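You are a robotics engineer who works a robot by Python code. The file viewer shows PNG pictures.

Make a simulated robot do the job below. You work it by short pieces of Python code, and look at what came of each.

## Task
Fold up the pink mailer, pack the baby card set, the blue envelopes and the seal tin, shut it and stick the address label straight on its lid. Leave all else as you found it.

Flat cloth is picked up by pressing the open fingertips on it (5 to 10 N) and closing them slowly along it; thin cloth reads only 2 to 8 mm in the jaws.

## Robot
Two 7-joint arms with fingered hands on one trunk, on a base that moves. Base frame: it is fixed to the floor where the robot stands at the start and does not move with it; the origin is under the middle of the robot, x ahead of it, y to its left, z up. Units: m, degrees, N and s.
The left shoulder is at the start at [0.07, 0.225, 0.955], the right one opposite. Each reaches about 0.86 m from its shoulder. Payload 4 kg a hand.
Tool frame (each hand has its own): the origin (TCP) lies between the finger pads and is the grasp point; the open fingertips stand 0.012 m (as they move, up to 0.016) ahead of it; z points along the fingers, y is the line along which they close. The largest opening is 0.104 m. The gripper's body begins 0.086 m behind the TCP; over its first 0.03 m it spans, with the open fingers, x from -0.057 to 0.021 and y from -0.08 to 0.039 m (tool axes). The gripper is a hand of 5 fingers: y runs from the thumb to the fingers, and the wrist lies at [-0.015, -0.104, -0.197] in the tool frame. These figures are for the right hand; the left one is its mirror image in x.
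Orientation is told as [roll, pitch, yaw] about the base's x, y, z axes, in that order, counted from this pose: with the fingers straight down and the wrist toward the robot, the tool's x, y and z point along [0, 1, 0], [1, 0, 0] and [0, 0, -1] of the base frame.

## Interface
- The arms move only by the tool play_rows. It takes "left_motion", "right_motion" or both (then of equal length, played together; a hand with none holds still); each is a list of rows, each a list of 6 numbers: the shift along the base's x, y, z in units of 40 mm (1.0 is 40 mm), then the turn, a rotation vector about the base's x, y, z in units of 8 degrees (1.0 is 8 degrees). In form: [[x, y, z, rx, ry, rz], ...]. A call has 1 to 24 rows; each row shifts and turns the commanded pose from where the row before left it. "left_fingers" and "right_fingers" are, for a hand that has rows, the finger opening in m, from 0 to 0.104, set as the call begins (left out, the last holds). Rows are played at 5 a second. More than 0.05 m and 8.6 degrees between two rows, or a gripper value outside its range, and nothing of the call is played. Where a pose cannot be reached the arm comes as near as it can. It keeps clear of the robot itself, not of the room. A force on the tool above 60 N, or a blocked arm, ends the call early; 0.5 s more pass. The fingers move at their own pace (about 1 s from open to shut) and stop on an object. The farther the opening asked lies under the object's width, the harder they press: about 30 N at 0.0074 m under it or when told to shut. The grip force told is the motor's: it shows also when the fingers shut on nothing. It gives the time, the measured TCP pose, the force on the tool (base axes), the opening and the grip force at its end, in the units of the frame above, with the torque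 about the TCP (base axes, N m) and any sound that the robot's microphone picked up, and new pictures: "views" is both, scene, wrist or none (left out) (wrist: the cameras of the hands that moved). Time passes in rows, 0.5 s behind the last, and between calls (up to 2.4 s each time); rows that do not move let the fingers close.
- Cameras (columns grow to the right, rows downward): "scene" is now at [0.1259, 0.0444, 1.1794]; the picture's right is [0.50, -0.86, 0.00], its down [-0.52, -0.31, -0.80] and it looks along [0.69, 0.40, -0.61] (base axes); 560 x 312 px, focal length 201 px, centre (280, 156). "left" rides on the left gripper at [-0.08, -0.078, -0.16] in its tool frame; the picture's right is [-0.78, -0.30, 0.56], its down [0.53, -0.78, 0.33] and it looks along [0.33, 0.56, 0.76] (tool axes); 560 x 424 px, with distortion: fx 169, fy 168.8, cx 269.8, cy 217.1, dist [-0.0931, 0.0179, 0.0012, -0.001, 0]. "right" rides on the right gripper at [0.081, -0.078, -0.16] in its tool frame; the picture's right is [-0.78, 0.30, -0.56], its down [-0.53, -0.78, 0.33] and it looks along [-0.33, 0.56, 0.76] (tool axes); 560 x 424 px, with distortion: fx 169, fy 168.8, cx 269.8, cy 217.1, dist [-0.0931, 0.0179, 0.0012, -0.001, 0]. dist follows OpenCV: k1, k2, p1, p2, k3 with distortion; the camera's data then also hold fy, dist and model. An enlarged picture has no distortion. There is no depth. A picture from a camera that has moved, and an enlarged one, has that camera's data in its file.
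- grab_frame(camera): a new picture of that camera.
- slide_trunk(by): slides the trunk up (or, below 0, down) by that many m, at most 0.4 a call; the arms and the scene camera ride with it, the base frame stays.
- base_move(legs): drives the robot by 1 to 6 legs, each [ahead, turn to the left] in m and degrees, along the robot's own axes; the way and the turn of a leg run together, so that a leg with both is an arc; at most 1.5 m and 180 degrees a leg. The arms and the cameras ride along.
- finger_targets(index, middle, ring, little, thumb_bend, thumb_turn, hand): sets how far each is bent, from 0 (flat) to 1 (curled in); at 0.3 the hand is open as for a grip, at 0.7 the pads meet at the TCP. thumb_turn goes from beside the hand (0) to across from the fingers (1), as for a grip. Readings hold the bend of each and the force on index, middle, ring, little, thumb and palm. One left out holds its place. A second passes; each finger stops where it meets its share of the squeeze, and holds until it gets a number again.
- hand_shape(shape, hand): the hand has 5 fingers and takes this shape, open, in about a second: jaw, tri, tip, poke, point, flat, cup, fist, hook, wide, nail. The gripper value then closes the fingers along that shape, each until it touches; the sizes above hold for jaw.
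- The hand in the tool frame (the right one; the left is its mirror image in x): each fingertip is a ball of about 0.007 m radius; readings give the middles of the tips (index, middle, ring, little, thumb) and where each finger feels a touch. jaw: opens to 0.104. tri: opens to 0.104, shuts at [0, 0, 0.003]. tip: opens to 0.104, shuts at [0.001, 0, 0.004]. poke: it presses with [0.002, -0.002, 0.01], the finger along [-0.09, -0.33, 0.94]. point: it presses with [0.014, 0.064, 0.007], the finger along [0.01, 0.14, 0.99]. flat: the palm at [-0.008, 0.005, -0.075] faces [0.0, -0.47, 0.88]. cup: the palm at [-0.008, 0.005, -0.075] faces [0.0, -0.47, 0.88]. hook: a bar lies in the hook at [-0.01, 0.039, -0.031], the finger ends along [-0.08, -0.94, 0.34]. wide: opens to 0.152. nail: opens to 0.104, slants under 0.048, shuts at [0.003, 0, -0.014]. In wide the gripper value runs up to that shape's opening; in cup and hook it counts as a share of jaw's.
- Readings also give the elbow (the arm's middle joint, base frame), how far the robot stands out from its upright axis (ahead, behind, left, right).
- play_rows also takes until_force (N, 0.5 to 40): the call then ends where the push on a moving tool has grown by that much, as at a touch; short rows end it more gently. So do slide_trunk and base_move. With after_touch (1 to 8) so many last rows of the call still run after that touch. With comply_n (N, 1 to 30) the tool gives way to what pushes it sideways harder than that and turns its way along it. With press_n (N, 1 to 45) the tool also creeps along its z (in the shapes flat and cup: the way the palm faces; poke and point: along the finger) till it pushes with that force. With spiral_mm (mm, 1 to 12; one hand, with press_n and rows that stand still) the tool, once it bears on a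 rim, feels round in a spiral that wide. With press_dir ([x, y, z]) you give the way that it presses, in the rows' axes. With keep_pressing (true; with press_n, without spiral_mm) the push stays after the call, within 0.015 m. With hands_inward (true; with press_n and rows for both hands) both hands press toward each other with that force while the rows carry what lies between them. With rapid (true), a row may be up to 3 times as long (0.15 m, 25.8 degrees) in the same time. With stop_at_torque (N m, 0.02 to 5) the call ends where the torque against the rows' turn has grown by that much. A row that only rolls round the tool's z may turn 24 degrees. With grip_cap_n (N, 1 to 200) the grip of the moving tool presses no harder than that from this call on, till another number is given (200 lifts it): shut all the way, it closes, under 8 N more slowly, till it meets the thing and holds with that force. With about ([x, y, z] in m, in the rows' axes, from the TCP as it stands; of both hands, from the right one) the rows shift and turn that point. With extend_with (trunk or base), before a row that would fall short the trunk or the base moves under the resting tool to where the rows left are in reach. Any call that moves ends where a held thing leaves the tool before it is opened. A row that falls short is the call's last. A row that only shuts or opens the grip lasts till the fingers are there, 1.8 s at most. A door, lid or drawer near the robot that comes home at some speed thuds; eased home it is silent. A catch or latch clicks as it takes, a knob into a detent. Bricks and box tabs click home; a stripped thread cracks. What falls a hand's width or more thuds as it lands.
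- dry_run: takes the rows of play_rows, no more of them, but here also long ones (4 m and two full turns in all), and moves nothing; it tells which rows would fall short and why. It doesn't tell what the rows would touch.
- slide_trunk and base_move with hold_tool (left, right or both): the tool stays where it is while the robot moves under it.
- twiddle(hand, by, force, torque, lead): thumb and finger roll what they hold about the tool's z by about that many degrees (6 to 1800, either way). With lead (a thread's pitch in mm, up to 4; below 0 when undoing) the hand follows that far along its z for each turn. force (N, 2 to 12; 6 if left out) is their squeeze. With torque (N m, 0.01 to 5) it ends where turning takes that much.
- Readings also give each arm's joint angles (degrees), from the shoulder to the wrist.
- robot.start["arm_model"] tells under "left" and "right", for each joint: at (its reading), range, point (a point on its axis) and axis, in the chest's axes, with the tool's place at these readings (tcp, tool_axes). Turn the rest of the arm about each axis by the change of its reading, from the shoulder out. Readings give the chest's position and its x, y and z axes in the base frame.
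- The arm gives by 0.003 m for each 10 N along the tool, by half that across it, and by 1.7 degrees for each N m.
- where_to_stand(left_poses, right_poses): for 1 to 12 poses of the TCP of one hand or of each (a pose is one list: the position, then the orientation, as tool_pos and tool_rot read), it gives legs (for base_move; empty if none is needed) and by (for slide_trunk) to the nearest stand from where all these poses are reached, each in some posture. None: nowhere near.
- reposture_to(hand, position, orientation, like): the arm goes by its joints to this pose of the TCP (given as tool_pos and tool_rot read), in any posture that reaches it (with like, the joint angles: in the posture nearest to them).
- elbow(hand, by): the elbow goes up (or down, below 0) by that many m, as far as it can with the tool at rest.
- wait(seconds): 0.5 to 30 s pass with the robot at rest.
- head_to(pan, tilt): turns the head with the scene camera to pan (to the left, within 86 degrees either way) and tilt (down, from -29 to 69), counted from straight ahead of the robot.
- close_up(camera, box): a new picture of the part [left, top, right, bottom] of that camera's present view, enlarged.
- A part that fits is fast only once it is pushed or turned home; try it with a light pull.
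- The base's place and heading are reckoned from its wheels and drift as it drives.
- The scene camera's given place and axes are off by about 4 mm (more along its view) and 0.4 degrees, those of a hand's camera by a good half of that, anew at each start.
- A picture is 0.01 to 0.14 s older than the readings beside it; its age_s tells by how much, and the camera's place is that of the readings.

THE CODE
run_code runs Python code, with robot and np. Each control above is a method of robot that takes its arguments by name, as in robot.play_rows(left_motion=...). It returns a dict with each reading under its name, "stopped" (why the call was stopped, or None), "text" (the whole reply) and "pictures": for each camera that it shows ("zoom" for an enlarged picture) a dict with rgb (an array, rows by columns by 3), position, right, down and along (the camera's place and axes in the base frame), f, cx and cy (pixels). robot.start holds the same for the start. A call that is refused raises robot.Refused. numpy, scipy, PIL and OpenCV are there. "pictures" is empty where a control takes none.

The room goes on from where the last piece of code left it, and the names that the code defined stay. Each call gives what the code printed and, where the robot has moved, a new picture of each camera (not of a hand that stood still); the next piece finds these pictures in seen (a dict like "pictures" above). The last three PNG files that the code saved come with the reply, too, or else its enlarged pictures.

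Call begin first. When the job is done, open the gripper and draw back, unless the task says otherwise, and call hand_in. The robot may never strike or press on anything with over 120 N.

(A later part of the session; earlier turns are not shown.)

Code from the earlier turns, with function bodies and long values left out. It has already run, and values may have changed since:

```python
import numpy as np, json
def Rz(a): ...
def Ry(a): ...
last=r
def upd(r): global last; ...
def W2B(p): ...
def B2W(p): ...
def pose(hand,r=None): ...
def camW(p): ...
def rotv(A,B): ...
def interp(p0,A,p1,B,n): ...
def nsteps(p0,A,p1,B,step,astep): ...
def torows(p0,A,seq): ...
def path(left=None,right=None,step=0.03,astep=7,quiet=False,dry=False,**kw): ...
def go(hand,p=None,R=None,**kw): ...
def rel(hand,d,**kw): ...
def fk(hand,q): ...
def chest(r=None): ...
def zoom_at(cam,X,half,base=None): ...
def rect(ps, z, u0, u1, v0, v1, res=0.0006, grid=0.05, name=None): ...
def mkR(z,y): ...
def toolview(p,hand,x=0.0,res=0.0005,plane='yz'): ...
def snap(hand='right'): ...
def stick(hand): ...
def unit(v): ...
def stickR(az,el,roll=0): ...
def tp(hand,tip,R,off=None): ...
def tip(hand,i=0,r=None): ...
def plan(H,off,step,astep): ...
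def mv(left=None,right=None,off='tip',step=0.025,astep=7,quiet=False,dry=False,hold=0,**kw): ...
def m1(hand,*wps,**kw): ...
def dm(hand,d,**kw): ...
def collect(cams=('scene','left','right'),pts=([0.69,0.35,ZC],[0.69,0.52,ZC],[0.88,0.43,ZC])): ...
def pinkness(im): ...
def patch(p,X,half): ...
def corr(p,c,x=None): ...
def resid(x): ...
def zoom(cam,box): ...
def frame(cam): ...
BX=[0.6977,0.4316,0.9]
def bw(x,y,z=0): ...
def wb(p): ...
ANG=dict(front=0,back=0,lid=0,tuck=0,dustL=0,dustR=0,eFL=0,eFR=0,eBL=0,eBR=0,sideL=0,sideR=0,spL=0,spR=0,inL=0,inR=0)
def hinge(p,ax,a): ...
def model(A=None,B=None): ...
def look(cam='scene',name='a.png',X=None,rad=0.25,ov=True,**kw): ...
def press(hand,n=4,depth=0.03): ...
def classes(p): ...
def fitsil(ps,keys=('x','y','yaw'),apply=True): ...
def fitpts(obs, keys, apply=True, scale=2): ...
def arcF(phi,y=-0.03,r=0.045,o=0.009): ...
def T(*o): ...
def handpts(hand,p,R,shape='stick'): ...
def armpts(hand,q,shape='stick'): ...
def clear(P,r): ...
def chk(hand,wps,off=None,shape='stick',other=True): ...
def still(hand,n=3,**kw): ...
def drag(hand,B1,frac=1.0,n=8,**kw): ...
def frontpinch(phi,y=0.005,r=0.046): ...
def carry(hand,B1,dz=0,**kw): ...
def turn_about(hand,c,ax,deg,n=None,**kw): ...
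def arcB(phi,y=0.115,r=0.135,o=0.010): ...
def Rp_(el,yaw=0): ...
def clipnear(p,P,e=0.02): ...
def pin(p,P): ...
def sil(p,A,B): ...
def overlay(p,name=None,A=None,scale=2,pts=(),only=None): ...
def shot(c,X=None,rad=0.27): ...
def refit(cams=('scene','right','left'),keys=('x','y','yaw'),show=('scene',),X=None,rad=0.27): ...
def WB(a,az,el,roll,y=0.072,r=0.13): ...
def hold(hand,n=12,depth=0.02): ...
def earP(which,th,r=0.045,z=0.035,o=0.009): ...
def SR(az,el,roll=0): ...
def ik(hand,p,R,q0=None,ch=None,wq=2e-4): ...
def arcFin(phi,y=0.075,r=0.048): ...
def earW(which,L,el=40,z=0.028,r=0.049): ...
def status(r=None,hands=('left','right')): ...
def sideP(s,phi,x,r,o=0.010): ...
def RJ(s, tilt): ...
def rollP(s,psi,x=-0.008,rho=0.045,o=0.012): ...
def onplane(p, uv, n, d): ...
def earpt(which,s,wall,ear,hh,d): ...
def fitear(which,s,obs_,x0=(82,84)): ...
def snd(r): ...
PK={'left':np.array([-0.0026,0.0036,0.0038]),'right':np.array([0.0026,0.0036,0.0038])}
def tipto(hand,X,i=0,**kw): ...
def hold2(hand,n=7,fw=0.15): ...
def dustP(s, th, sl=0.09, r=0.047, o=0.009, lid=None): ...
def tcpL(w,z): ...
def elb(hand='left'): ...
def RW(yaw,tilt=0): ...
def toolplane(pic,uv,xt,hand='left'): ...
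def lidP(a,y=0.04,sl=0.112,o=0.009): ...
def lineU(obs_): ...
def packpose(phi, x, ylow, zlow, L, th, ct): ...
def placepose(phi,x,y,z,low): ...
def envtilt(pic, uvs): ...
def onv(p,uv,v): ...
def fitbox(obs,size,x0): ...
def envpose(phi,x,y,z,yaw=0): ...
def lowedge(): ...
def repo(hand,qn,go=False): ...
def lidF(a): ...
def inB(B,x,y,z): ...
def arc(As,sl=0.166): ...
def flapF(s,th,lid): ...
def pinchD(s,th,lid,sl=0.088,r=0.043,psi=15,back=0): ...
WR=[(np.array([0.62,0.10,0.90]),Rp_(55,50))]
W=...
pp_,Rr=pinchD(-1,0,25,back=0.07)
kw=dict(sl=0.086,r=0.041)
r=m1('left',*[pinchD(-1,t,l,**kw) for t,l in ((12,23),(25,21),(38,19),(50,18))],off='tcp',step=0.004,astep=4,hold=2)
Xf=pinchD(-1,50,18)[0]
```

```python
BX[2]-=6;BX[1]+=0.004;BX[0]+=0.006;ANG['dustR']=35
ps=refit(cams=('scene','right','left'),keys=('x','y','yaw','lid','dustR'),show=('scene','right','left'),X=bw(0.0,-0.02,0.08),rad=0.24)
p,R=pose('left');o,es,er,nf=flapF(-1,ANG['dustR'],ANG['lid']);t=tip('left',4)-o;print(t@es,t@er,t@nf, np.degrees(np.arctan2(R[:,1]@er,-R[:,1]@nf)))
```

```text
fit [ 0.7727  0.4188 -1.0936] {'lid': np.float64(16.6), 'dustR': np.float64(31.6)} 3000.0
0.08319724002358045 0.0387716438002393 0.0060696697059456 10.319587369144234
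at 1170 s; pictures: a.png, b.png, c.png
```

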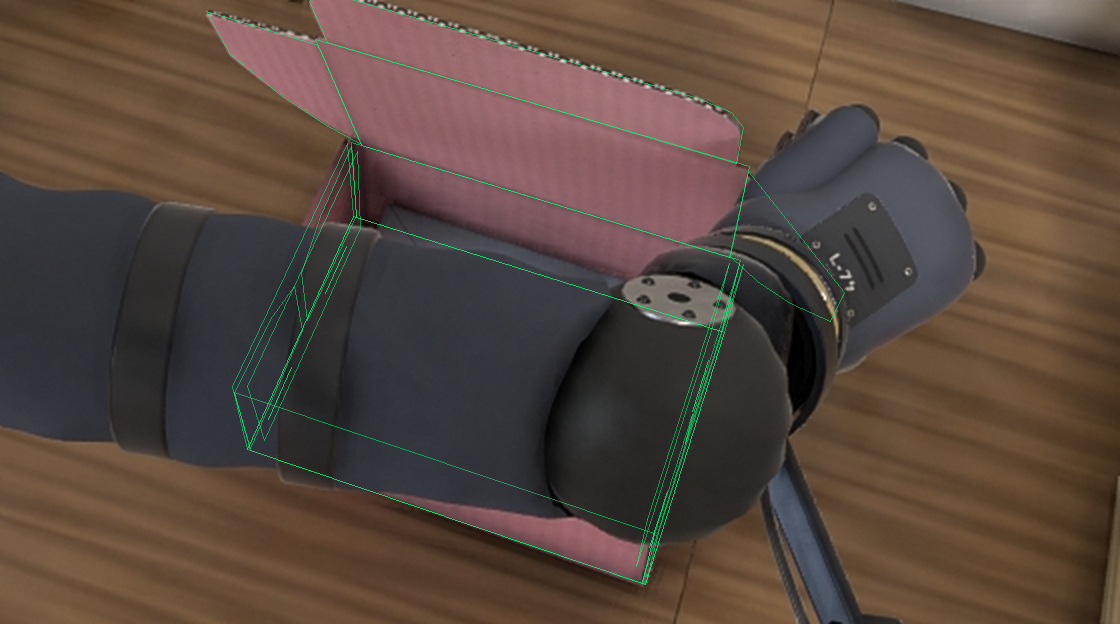

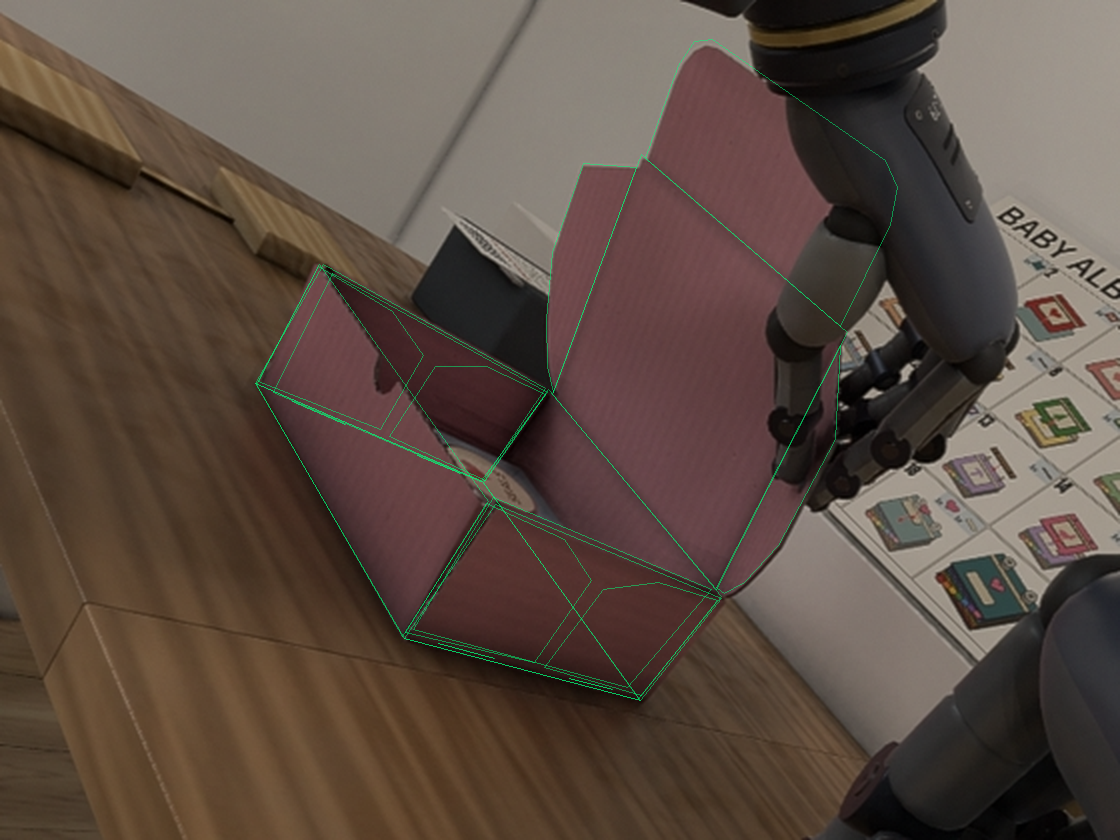

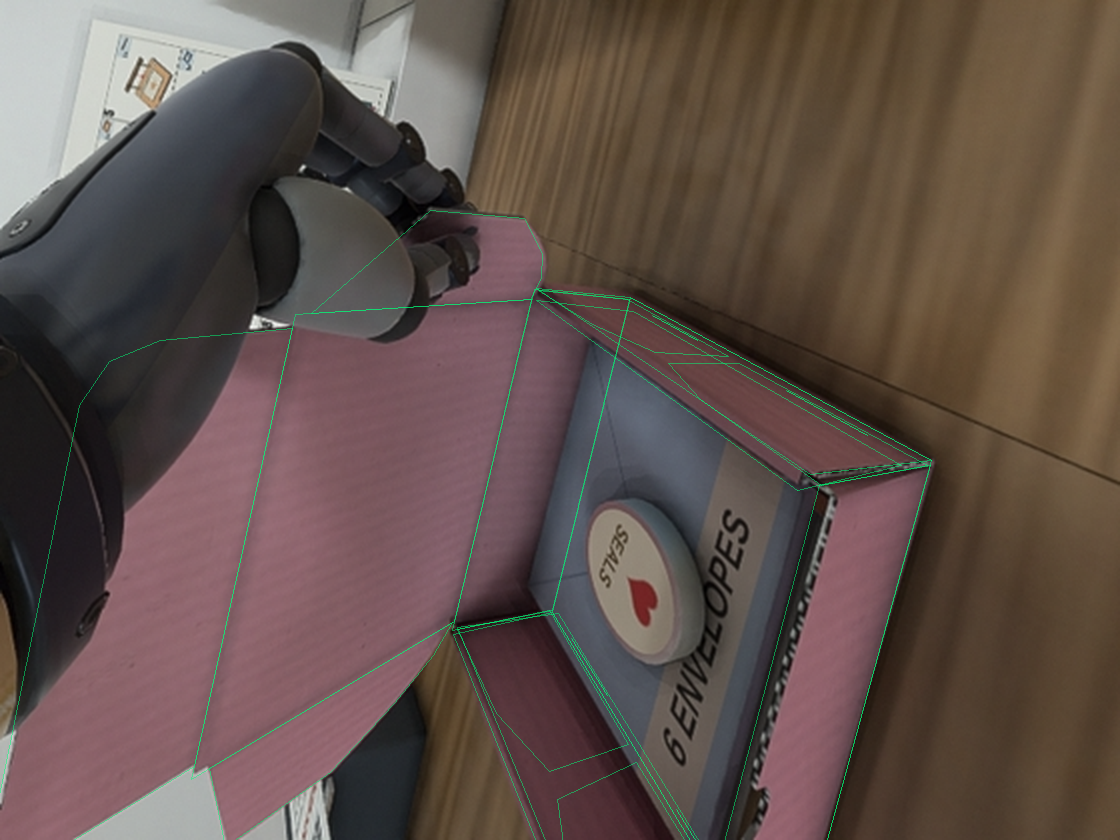

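```python
def chk2(WL,WR,offL=np.zeros(3),offR=np.zeros(3)):
    ql,qr=last['left_joint angles'],last['right_joint angles'];n=max(len(WL),len(WR))
    for i in range(n):
        pl,Rl_=WL[min(i,len(WL)-1)];pr,Rr_=WR[min(i,len(WR)-1)]
        ql,e1,_=ik('left',pl-Rl_@offL,Rl_,q0=ql);qr,e2,_=ik('right',pr-Rr_@offR,Rr_,q0=qr)
        P,r_=armpts('left',ql,'x');Po,ro=armpts('right',qr,'x');D=np.linalg.norm(P[:,None]-Po[None],axis=2)-r_[:,None]-ro[None]
        print(ql.round().astype(int).tolist(),qr.round().astype(int).tolist(),'%.3f %.3f'%(e1,e2),'gap %.3f'%D.min(),np.unravel_index(D.argmin(),D.shape),clear(P,r_),clear(Po,ro))
Rh=Rp_(58,22)
kw=dict(sl=0.084,r=0.040)
WL=[pinchD(-1,t,15,**kw) for t in (42,60,80,100,115)]
chk2(WL,[(bw(-0.008,0,0.044),Rh)],offR=PK['right'])
WR=[(np.array([0.62,0.22,0.895]),Rp_(52,35)),(np.array([0.66,0.36,0.89]),Rh),(bw(-0.02,0,0.08),Rh),(bw(-0.008,0,0.05),Rh)]
chk2([pose('left')],WR,offR=PK['right'])
```

```text
[40, 27, -82, 109, -6, -66, 41] [16, 5, -72, 77, 125, 43, -94] 0.000 0.000 gap 0.015 (np.int64(13), np.int64(10)) {} {}
[46, 34, -88, 111, 3, -52, 29] [16, 5, -72, 77, 125, 43, -94] 0.000 0.000 gap 0.015 (np.int64(13), np.int64(12)) {} {}
[59, 39, -99, 110, 17, -35, 13] [16, 5, -72, 77, 125, 43, -94] 0.000 0.000 gap 0.040 (np.int64(13), np.int64(12)) {} {}
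[76, 38, -117, 106, 43, -18, -13] [16, 5, -72, 77, 125, 43, -94] 0.000 0.000 gap 0.050 (np.int64(21), np.int64(17)) {} {}
[77, 39, -115, 101, 88, -21, -68] [16, 5, -72, 77, 125, 43, -94] 0.000 0.000 gap 0.052 (np.int64(18), np.int64(17)) {} {}
[40, 25, -83, 107, -10, -68, 42] [-7, 48, -63, 113, 93, 29, -69] 0.000 0.000 gap 0.049 (np.int64(13), np.int64(18)) {} {}
[40, 25, -83, 107, -10, -68, 42] [0, 18, -70, 104, 122, 49, -105] 0.000 0.000 gap 0.030 (np.int64(13), np.int64(16)) {} {}
[40, 25, -83, 107, -10, -68, 42] [11, 6, -67, 86, 129, 44, -106] 0.000 0.000 gap -0.005 (np.int64(13), np.int64(11)) {} {}
[40, 25, -83, 107, -10, -68, 42] [12, 4, -67, 78, 124, 40, -99] 0.000 0.000 gap 0.006 (np.int64(13), np.int64(11)) {} {}
at 1170 s; pictures: none, as the robot has not moved
```

```python
Rh=Rp_(42,22)
WR=[(np.array([0.62,0.22,0.88]),Rp_(45,35)),(np.array([0.66,0.37,0.885]),Rh),(bw(-0.069,0,0.078),Rh)]
chk2([pose('left')],WR,offR=PK['right']);chk2(WL,[(bw(-0.069,0,0.062),Rh)],offR=PK['right'])
r=m1('right',*WR,off=PK['right'],step=0.02,hold=1);print(wb(tip('right',0)).round(4))
f2=look('right','b.png',X=bw(-0.069,0,0.062),rad=0.08,ov=True);f1=look('left','a.png',X=bw(-0.069,0,0.062),rad=0.1,ov=True)
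```

```text
[40, 25, -83, 107, -10, -68, 42] [-10, 44, -61, 105, 67, 33, -46] 0.000 0.000 gap 0.069 (np.int64(13), np.int64(18)) {} {}
[40, 25, -83, 107, -10, -68, 42] [-7, 15, -65, 91, 81, 43, -74] 0.000 0.000 gap 0.058 (np.int64(13), np.int64(20)) {} {}
[40, 25, -83, 107, -10, -68, 42] [2, 6, -68, 81, 86, 44, -74] 0.000 0.000 gap 0.065 (np.int64(16), np.int64(20)) {} {}
[40, 27, -82, 109, -6, -66, 41] [4, 6, -72, 76, 86, 47, -70] 0.000 0.000 gap 0.079 (np.int64(21), np.int64(20)) {} {}
[46, 34, -88, 111, 3, -52, 29] [4, 6, -72, 76, 86, 47, -70] 0.000 0.000 gap 0.066 (np.int64(21), np.int64(20)) {} {}
[59, 39, -99, 110, 17, -35, 13] [4, 6, -72, 76, 86, 47, -70] 0.000 0.000 gap 0.063 (np.int64(21), np.int64(20)) {} {}
[76, 38, -117, 106, 43, -18, -13] [4, 6, -72, 76, 86, 47, -70] 0.000 0.000 gap 0.072 (np.int64(21), np.int64(20)) {} {}
[77, 39, -115, 101, 88, -21, -68] [4, 6, -72, 76, 86, 47, -70] 0.000 0.000 gap 0.067 (np.int64(18), np.int64(20)) {} {}
R tcp [0.6975 0.417  0.8768] tip [0.6999 0.4202 0.8751] F [0.2 0.  0.1] w 0.0002 g 0.1 ff [0.1, 0.0, 0.0, 0.1, 0.0, 0.0] q [-11, -2, -50, 80, 62, 29, -67]
[-0.0728  0.      0.0736]
at 1174 s; pictures: scene, right, b.png, a.png
```

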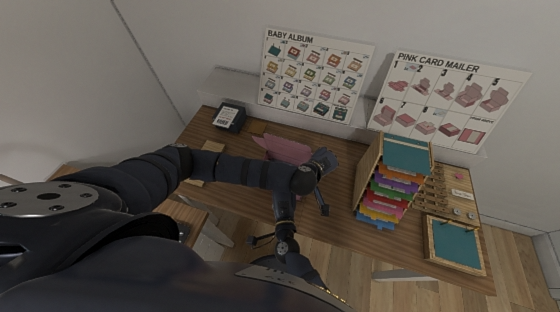

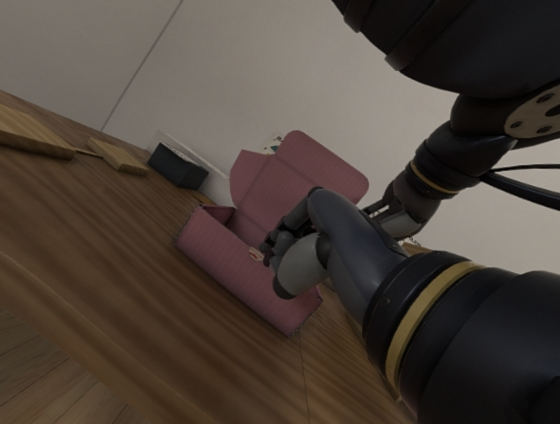

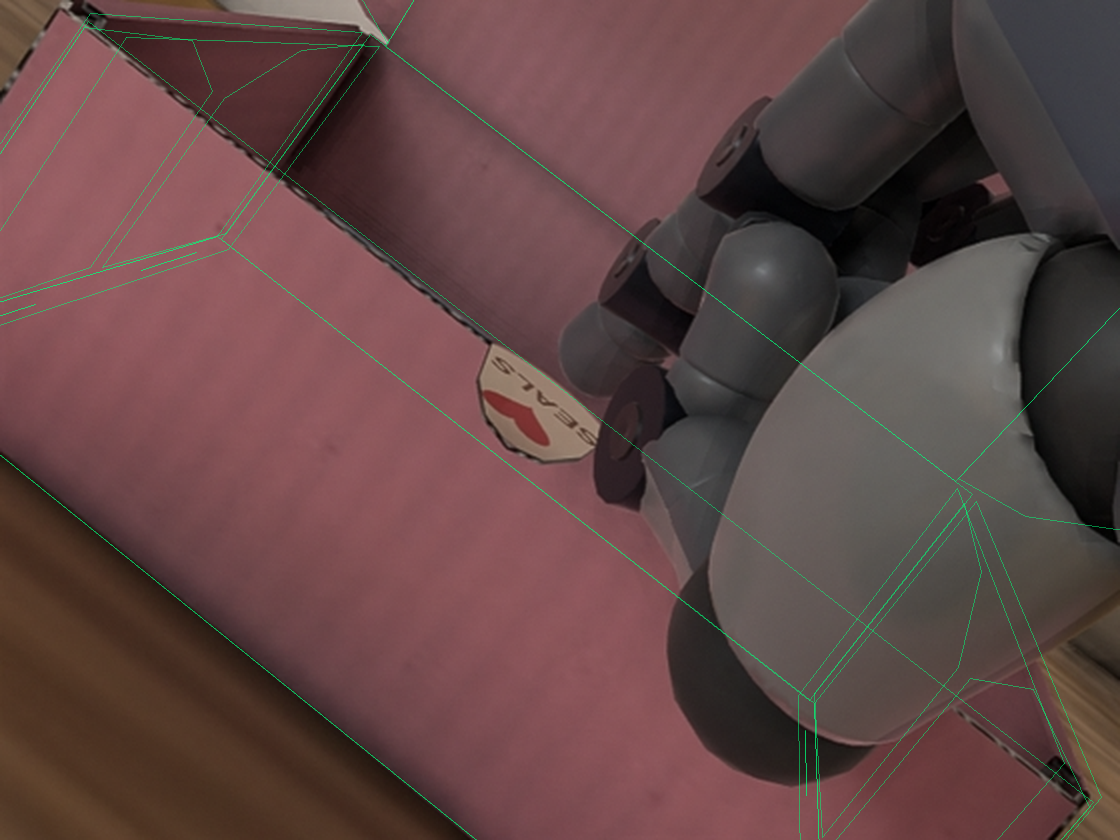

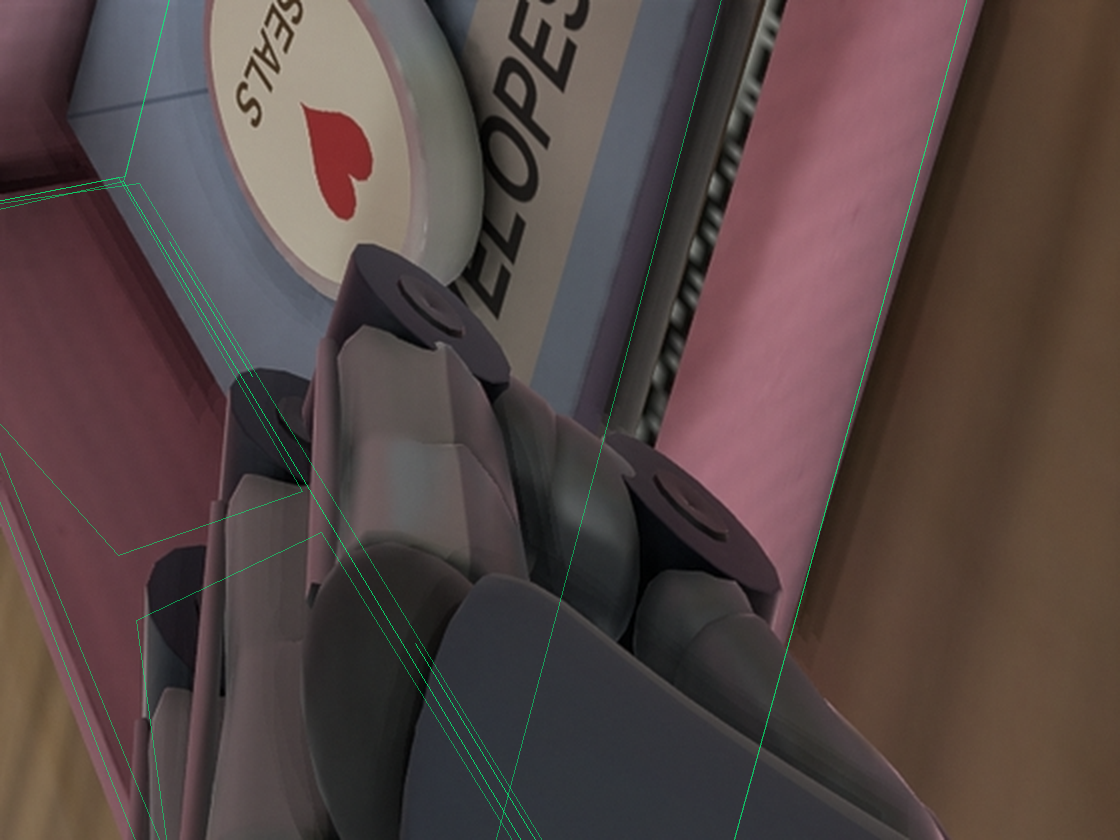

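```python
r=dm('right',Rz(BX[2])@np.array([0.003,0.002,0]),step=0.003,quiet=True)
r=dm('right',[0,0,-0.018],step=0.002,until_force=1.5)
r=still('right',6,press_n=4,press_dir=[0,0,-1],keep_pressing=True);print(wb(tip('right',0)).round(4))
p,R=pose('left');o,es,er,nf=flapF(-1,ANG['dustR'],ANG['lid']);PO=R.T@(o+es*0.084+er*0.040-p);print(PO)
def rollD(s,th,lid,lag,sl=0.084,r=0.040):
    o,es,er,nf=flapF(s,th,lid);return o+es*sl+er*r,pinchD(s,th+lag,lid)[1]
r=m1('left',*[rollD(-1,t,16,10) for t in (40,52,64,76)],off=PO,step=0.004,astep=4,hold=2);print(snd(r),last['left_moment']);status(r,['right'])
ANG['dustR']=76
ps=refit(cams=('scene','right','left'),keys=('x','y','yaw','lid','dustR'),show=('scene','right','left'),X=bw(0.0,-0.02,0.08),rad=0.24)
```

```text
R tcp [0.7015 0.4185 0.8607] tip [0.7038 0.4217 0.859 ] F [ 0.6 -0.   1.5] w 0.0002 g 0.0 ff [1.4, 0.0, 0.0, 0.0, 0.0, 0.0] q [-8, -1, -52, 76, 62, 32, -63]
  >> stopped in row 9 (right hand): the force on the tool changed by as much as was asked; the commanded pose now lies on the row's line, as far along as the tool got ["stopped in row 9 (right hand): the force on the tool changed by as much as was asked; the commanded pose now lies on the row's line, as far along as the tool got"]
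R tcp [0.7009 0.4183 0.8603] tip [0.7033 0.4215 0.8586] F [0.2 0.1 3.1] w 0.0002 g 0.2 ff [3.5, 0.0, 0.1, 0.0, 0.0, 0.0] q [-8, -1, -52, 75, 62, 33, -63]
[-0.0694  0.0014  0.0571]
[-0.0008 -0.0012  0.001 ]
L tcp [0.7788 0.3179 0.9376] tip [0.7744 0.3135 0.9304] F [-0.2  0.4  0.8] w 0.0001 g 22.3 ff [15.3, 4.1, 1.4, 0.0, 21.1, 0.0] q [61, 38, -102, 108, 21, -32, 7]
[] [0.0, -0.04, 0.07]
R tcp [0.701  0.4185 0.8606] tip [0.7034 0.4217 0.8589] F [0.4 1.1 3.3] w 0.0002 g 0.0 ff [3.6, 0.0, 0.0, 0.0, 0.0, 0.0] q [-7, -1, -52, 75, 62, 33, -63]
fit [ 0.7716  0.4192 -2.665 ] {'lid': np.float64(15.0), 'dustR': np.float64(77.8)} 2468.0
at 1182 s; pictures: scene, right, left, a.png, b.png, c.png
```

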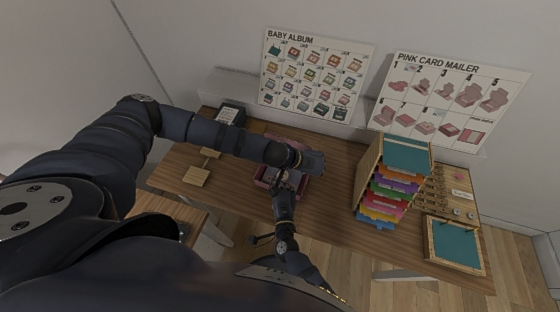

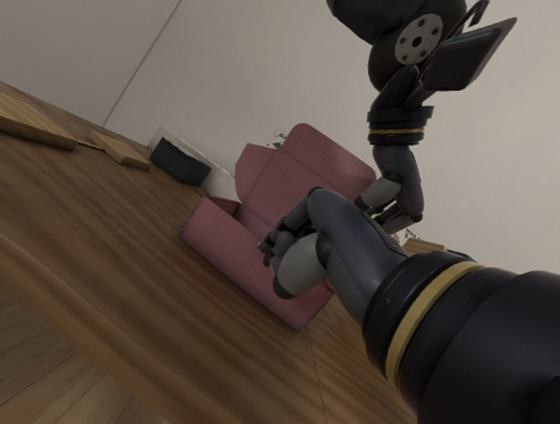

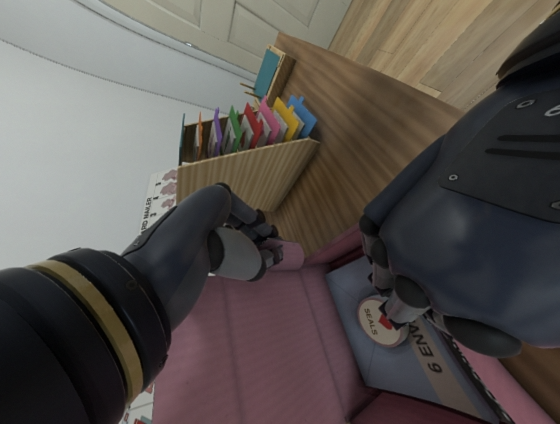

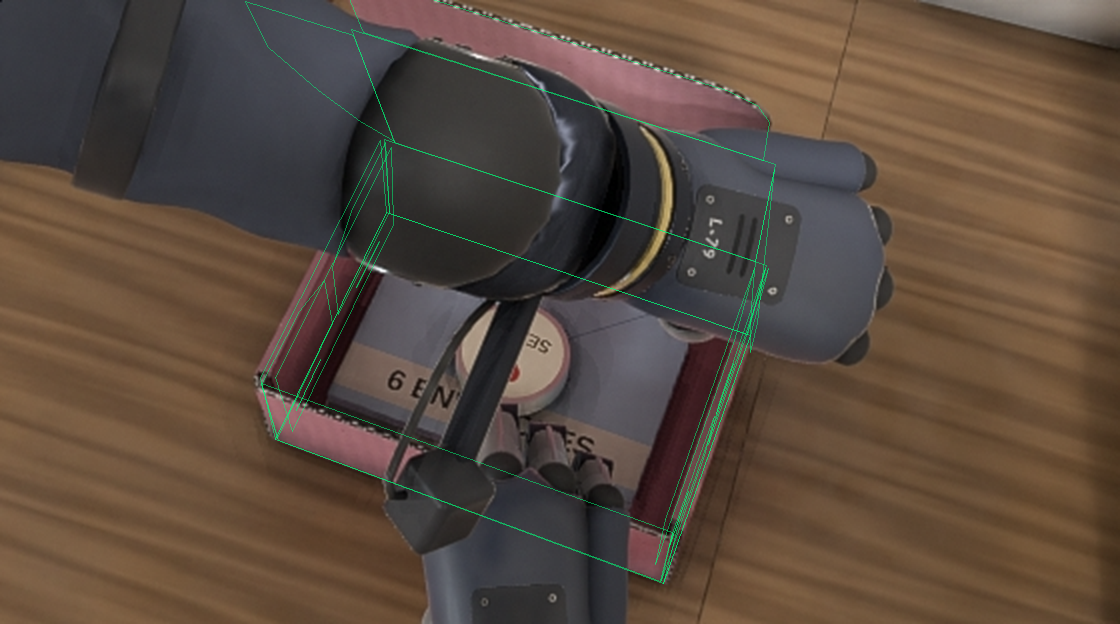

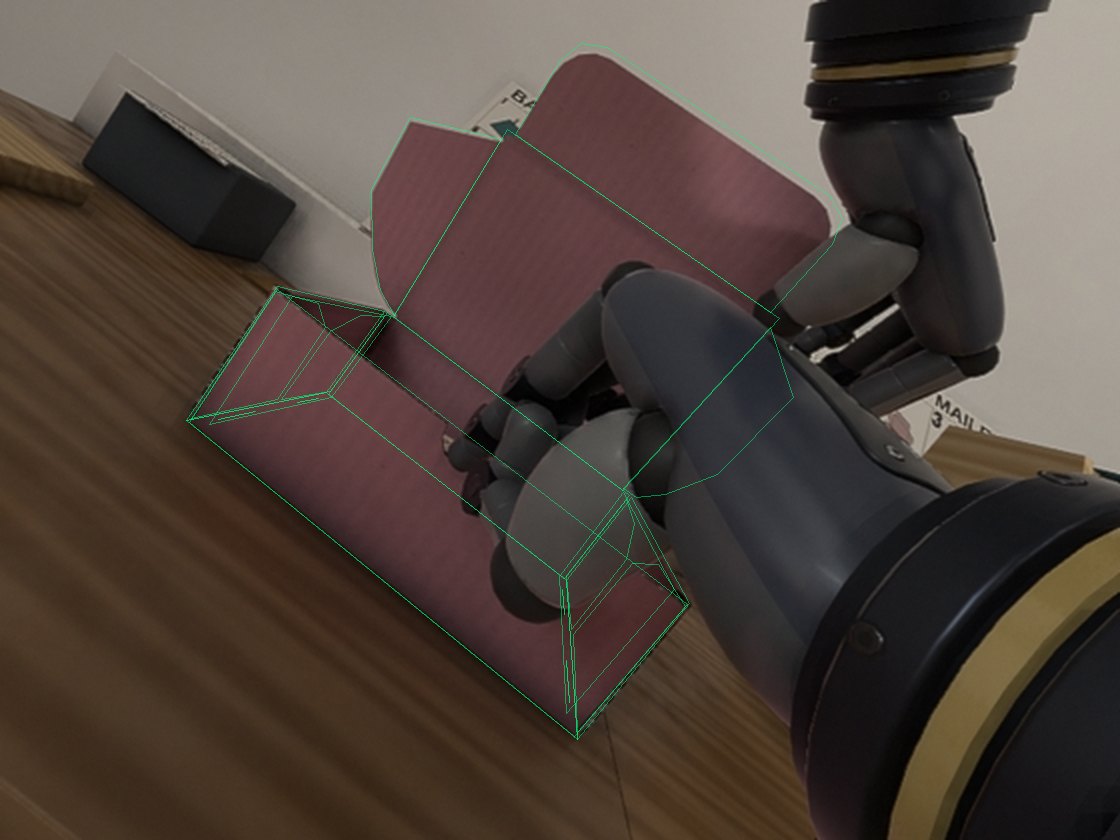

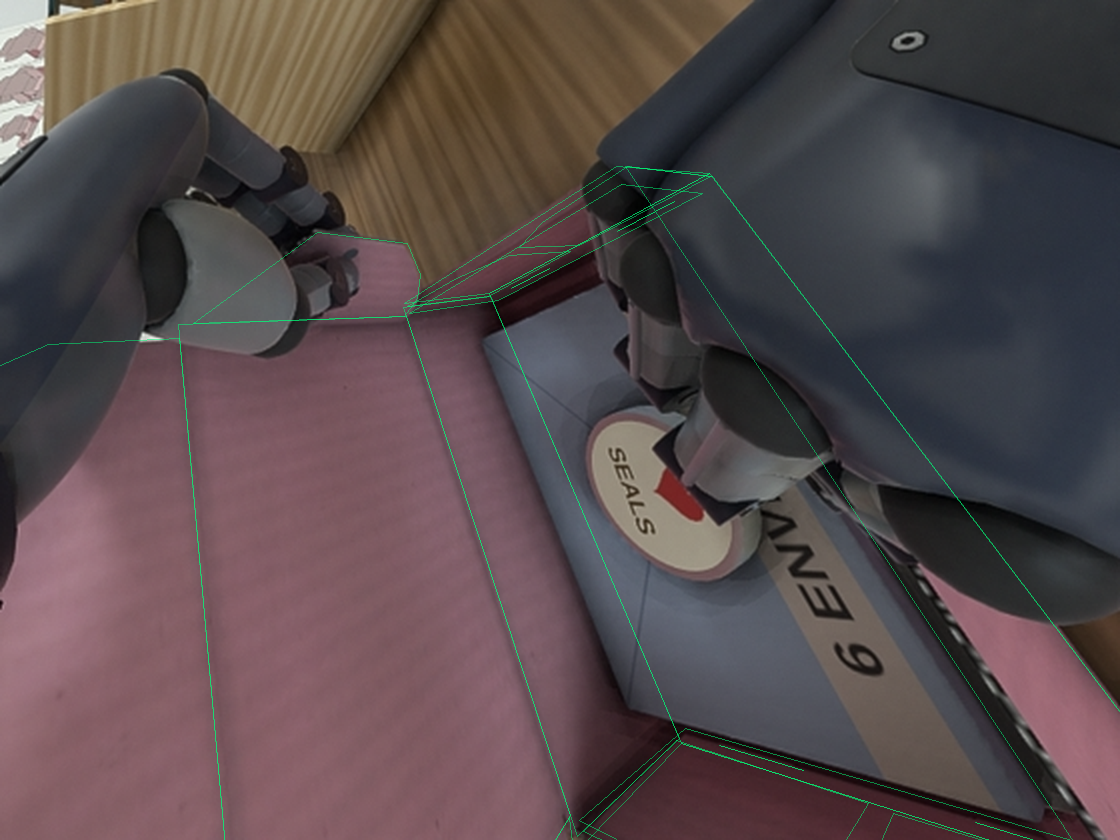

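```python
r=m1('left',*[rollD(-1,t,15,9) for t in (88,101)],off=PO,step=0.004,astep=3,hold=3);print(snd(r),last['left_moment'],elb('left'))
ANG['dustR']=101
ps=refit(cams=('scene','right','left'),keys=('x','y','yaw','lid','dustR'),show=('left',),X=bw(0.0,-0.02,0.08),rad=0.24)
r=m1('left',*[rollD(-1,t,l,g) for t,l,g in ((88,16,5),(72,18,0))],off=PO,step=0.004,astep=4,hold=1)
r=still('left',3,left_fingers=0.022)
p,R=pose('left');r=m1('left',(p-R[:,2]*0.045,R),off='tcp',step=0.008,until_force=2)
ANG['dustR']=70;ANG['lid']=22
ps=refit(cams=('scene','right','left'),keys=('x','y','yaw','lid','dustR'),show=(),X=bw(0.0,-0.02,0.08),rad=0.24)
overlay(ps['left'],'b.png');overlay(ps['right'],'c.png')
```

```text
L tcp [0.7749 0.3375 0.941 ] tip [0.7692 0.3362 0.9336] F [-1.5 -0.1  1.1] w 0.0001 g 22.2 ff [15.7, 3.7, 2.6, 0.0, 21.4, 0.0] q [92, 28, -138, 102, 51, -3, -16]
[] [-0.04, -0.01, 0.01] [0.678 0.655 1.359]
fit [ 0.7658  0.4208 -2.5845] {'lid': np.float64(12.1), 'dustR': np.float64(105.0)} 7413.0
L tcp [0.7694 0.3191 0.9373] tip [0.7667 0.3151 0.9309] F [ 1.6 -1.   0.1] w 0.0001 g 22.1 ff [12.5, 4.7, 5.7, 0.0, 21.5, 0.0] q [46, 39, -89, 112, 5, -42, 17]
L tcp [0.769  0.3191 0.9373] tip [0.7708 0.3003 0.9327] F [ 0.5 -0.1  0.1] w 0.0212 g 0.0 ff [0.1, 0.2, 0.0, 0.0, 0.1, 0.0] q [46, 39, -89, 112, 5, -42, 17]
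L tcp [0.7458 0.3163 0.9758] tip [0.7476 0.2974 0.9712] F [-0.  -0.1 -0.4] w 0.0212 g 0.0 ff [0.0, 0.0, 0.1, 0.1, 0.0, 0.1] q [47, 41, -88, 121, 7, -49, 16]
fit [ 0.7586  0.4226 -0.108 ] {'lid': np.float64(16.7), 'dustR': np.float64(72.0)} 3194.0
at 1191 s; pictures: scene, right, left, a.png, b.png, c.png
```

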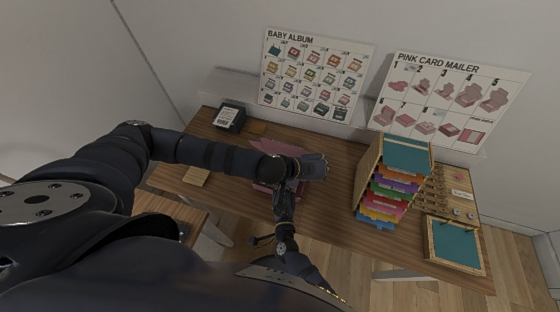

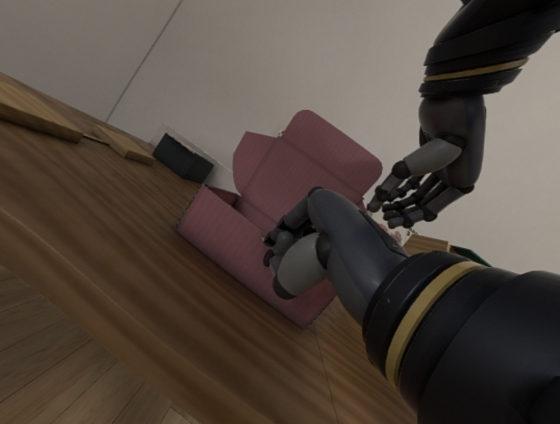

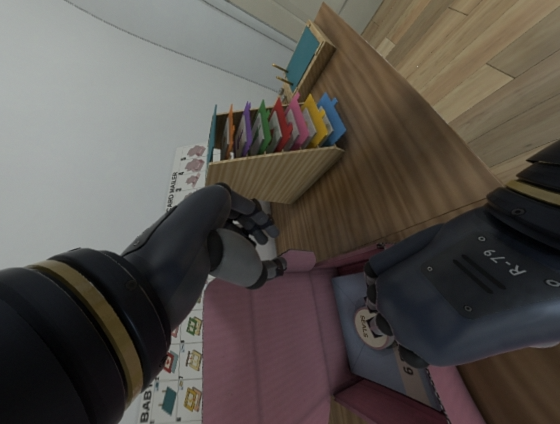

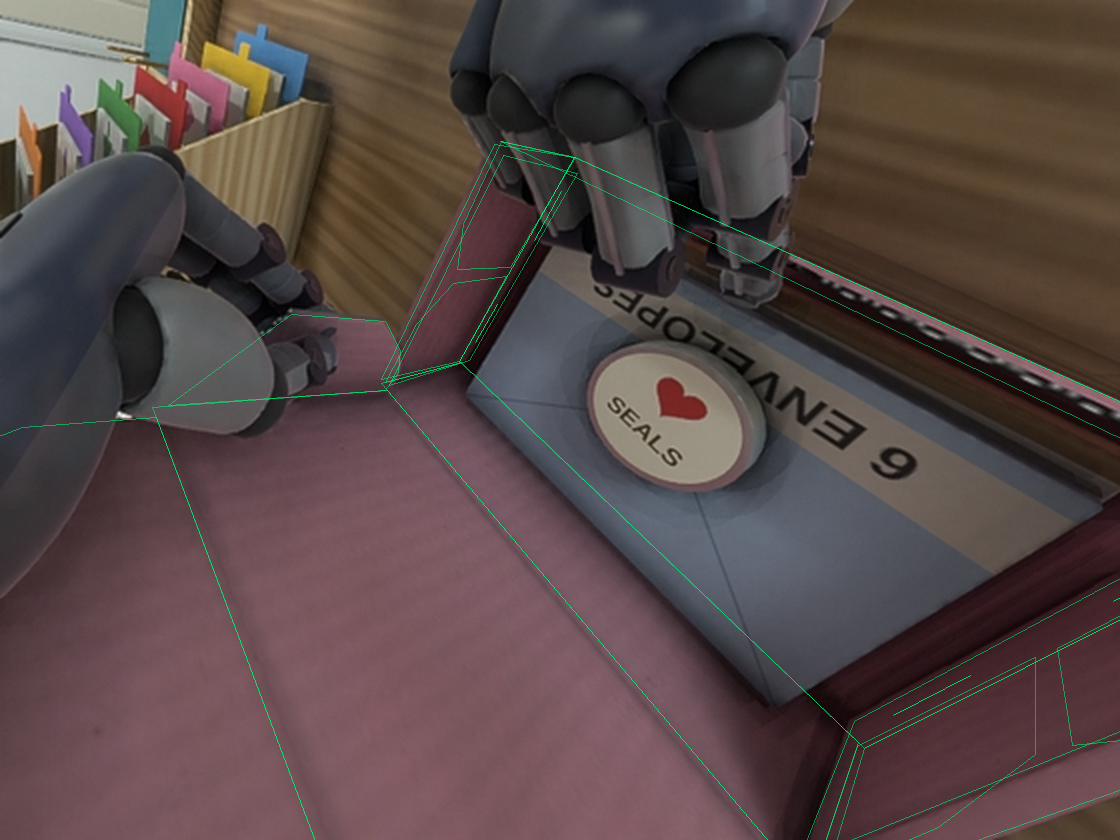

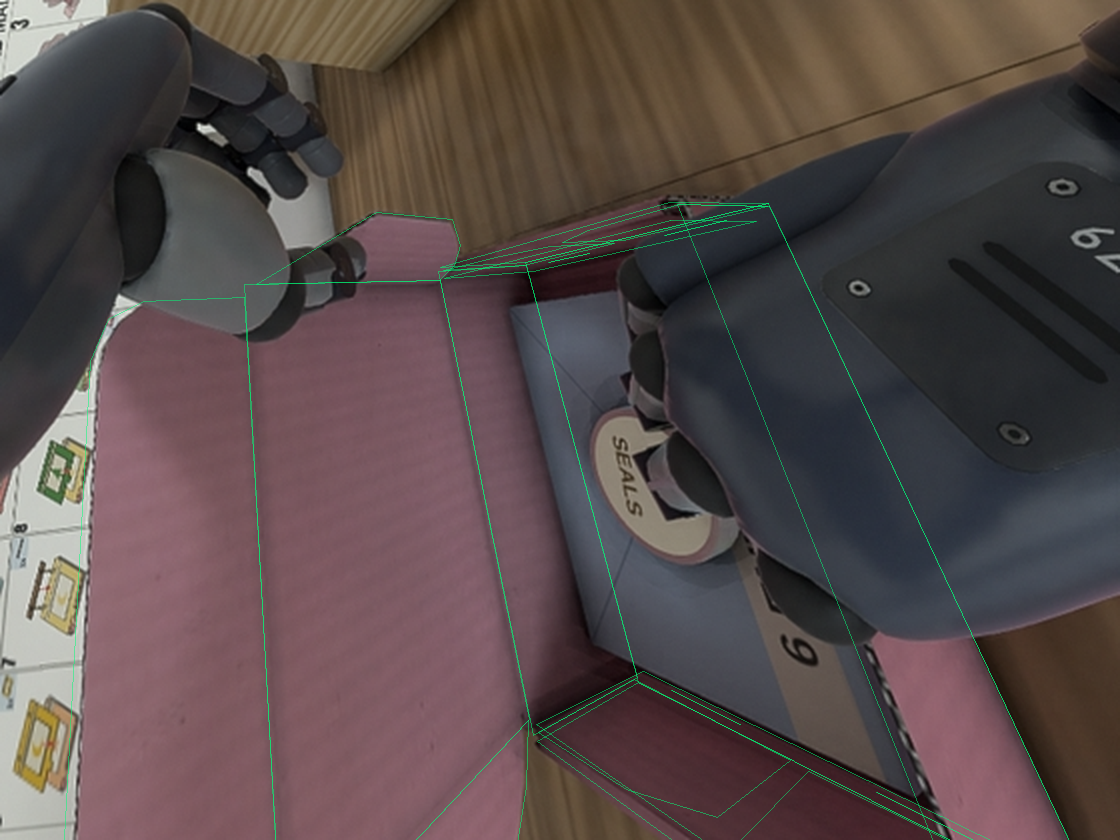

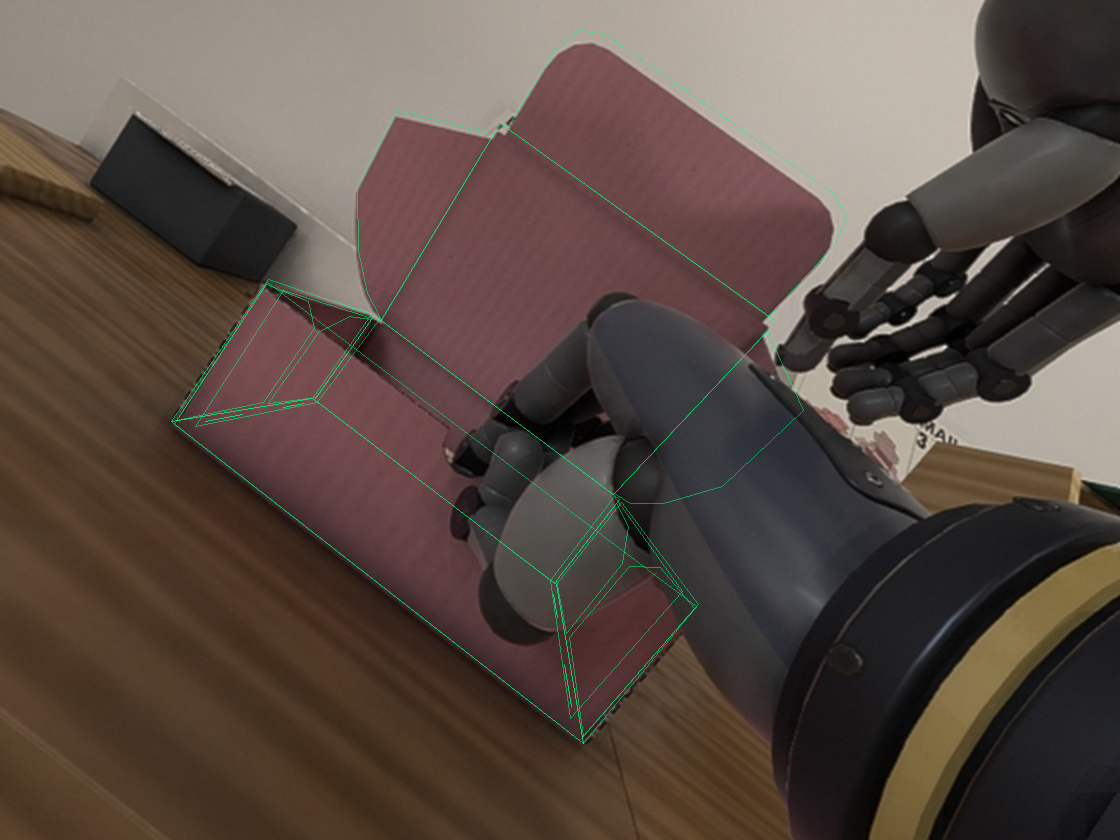

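```python
print(wb(tip('right',0)).round(4))
r=dm('right',[0.002,0,0.025],step=0.006)
r=m1('left',(np.array([0.72,0.38,1.04]),Rz(-45)@Rp_(70,0)),(np.array([0.72,0.50,1.05]),Rp_(72,-25)),(np.array([0.76,0.60,1.02]),Rp_(72,-15)),off='tcp',step=0.025);print(elb('left'))
ps=refit(cams=('scene','right','left'),keys=('x','y','yaw','lid','dustR','dustL'),show=('scene','left'),X=bw(0.0,0.0,0.1),rad=0.26)
Rh=Rp_(42,30)
for psi in (15,40,55,70):
    print('psi',psi)
    chk2([pinchD(1,t,16,sl=0.086,r=0.036,psi=psi) for t in (-7,20,50,80,105)],[(bw(-0.069,0,0.057),Rh)],offR=PK['right'])
```

```text
[-0.0559 -0.0021  0.0455]
R tcp [0.7032 0.4171 0.8732] tip [0.703  0.4191 0.8716] F [ 0.4  0.7 -0.3] w 0.0002 g 0.1 ff [0.1, 0.0, 0.0, 0.0, 0.1, 0.0] q [-9, -2, -50, 78, 63, 30, -66]
L tcp [0.7595 0.6019 1.0196] tip [0.7758 0.5914 1.0217] F [-0.4 -0.7  0.7] w 0.0212 g 0.0 ff [0.0, 0.0, 0.0, 0.1, 0.0, 0.1] q [19, 85, -57, 126, -4, -28, 83]
[0.411 0.845 1.324]
fit [0.7594 0.4254 0.8699] {'lid': np.float64(15.5), 'dustR': np.float64(72.5), 'dustL': np.float64(-8.5)} 6199.0
psi 15
[25, 68, -61, 111, 5, -27, 80] [-6, 4, -55, 78, 61, 28, -59] 0.000 0.000 gap 0.180 (np.int64(13), np.int64(18)) {} {}
[11, 60, -50, 118, -11, -52, 105] [-6, 4, -55, 78, 61, 28, -59] 0.000 0.000 gap 0.159 (np.int64(16), np.int64(18)) {} {}
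[6, 45, -46, 120, -18, -81, 118] [-6, 4, -55, 78, 61, 28, -59] 0.000 0.000 gap 0.114 (np.int64(16), np.int64(18)) {} {}
[7, 27, -42, 115, -24, -103, 129] [-6, 4, -55, 78, 61, 28, -59] 0.000 0.000 gap 0.087 (np.int64(16), np.int64(18)) {} {}
[8, 9, -32, 106, -33, -114, 136] [-6, 4, -55, 78, 61, 28, -59] 0.000 0.000 gap 0.091 (np.int64(16), np.int64(18)) {} {}
psi 40
[25, 68, -64, 95, 4, 9, 97] [-6, 4, -55, 78, 61, 28, -59] 0.000 0.000 gap 0.212 (np.int64(21), np.int64(18)) {} {}
[-15, 50, -18, 108, -11, -13, 104] [-6, 4, -55, 78, 61, 28, -59] 0.000 0.000 gap 0.177 (np.int64(21), np.int64(18)) {} {}
[-24, 19, -8, 115, -34, -33, 110] [-6, 4, -55, 78, 61, 28, -59] 0.000 0.000 gap 0.114 (np.int64(16), np.int64(18)) {} {}
[-21, -5, -10, 113, -62, -51, 128] [-6, 4, -55, 78, 61, 28, -59] 0.000 0.000 gap 0.051 (np.int64(16), np.int64(18)) {} {}
[-13, -19, -10, 104, -77, -69, 143] [-6, 4, -55, 78, 61, 28, -59] 0.000 0.000 gap 0.034 (np.int64(16), np.int64(18)) {} {}
psi 55
[24, 64, -62, 82, 4, 30, 103] [-6, 4, -55, 78, 61, 28, -59] 0.000 0.000 gap 0.223 (np.int64(21), np.int64(18)) {} {}
[-14, 50, -21, 98, 33, 10, 68] [-6, 4, -55, 78, 61, 28, -59] 0.000 0.000 gap 0.185 (np.int64(21), np.int64(18)) {} {}
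[-26, 3, 7, 107, 16, -4, 57] [-6, 4, -55, 78, 61, 28, -59] 0.000 0.000 gap 0.115 (np.int64(10), np.int64(13)) {} {}
[-24, -22, 6, 106, 82, 21, -20] [-6, 4, -55, 78, 61, 28, -59] 0.000 0.000 gap 0.034 (np.int64(11), np.int64(13)) {} {}
[-16, -22, -7, 97, 84, 58, -12] [-6, 4, -55, 78, 61, 28, -59] 0.000 0.000 gap -0.002 (np.int64(16), np.int64(18)) {} {}
psi 70
[24, 56, -61, 67, 5, 50, 110] [-6, 4, -55, 78, 61, 28, -59] 0.000 0.000 gap 0.232 (np.int64(21), np.int64(18)) {} {}
[-5, 52, -36, 85, 34, 33, 80] [-6, 4, -55, 78, 61, 28, -59] 0.000 0.000 gap 0.191 (np.int64(21), np.int64(18)) {} {}
[-22, 25, -14, 96, 60, 28, 40] [-6, 4, -55, 78, 61, 28, -59] 0.000 0.000 gap 0.119 (np.int64(16), np.int64(18)) {} {}
[-22, 2, -13, 95, 73, 45, 16] [-6, 4, -55, 78, 61, 28, -59] 0.000 0.000 gap 0.009 (np.int64(11), np.int64(13)) {} {}
[-14, -16, -11, 86, 72, 65, 13] [-6, 4, -55, 78, 61, 28, -59] 0.000 0.000 gap -0.040 (np.int64(16), np.int64(18)) {} {}
at 1197 s; pictures: scene, right, left, a.png, b.png
```

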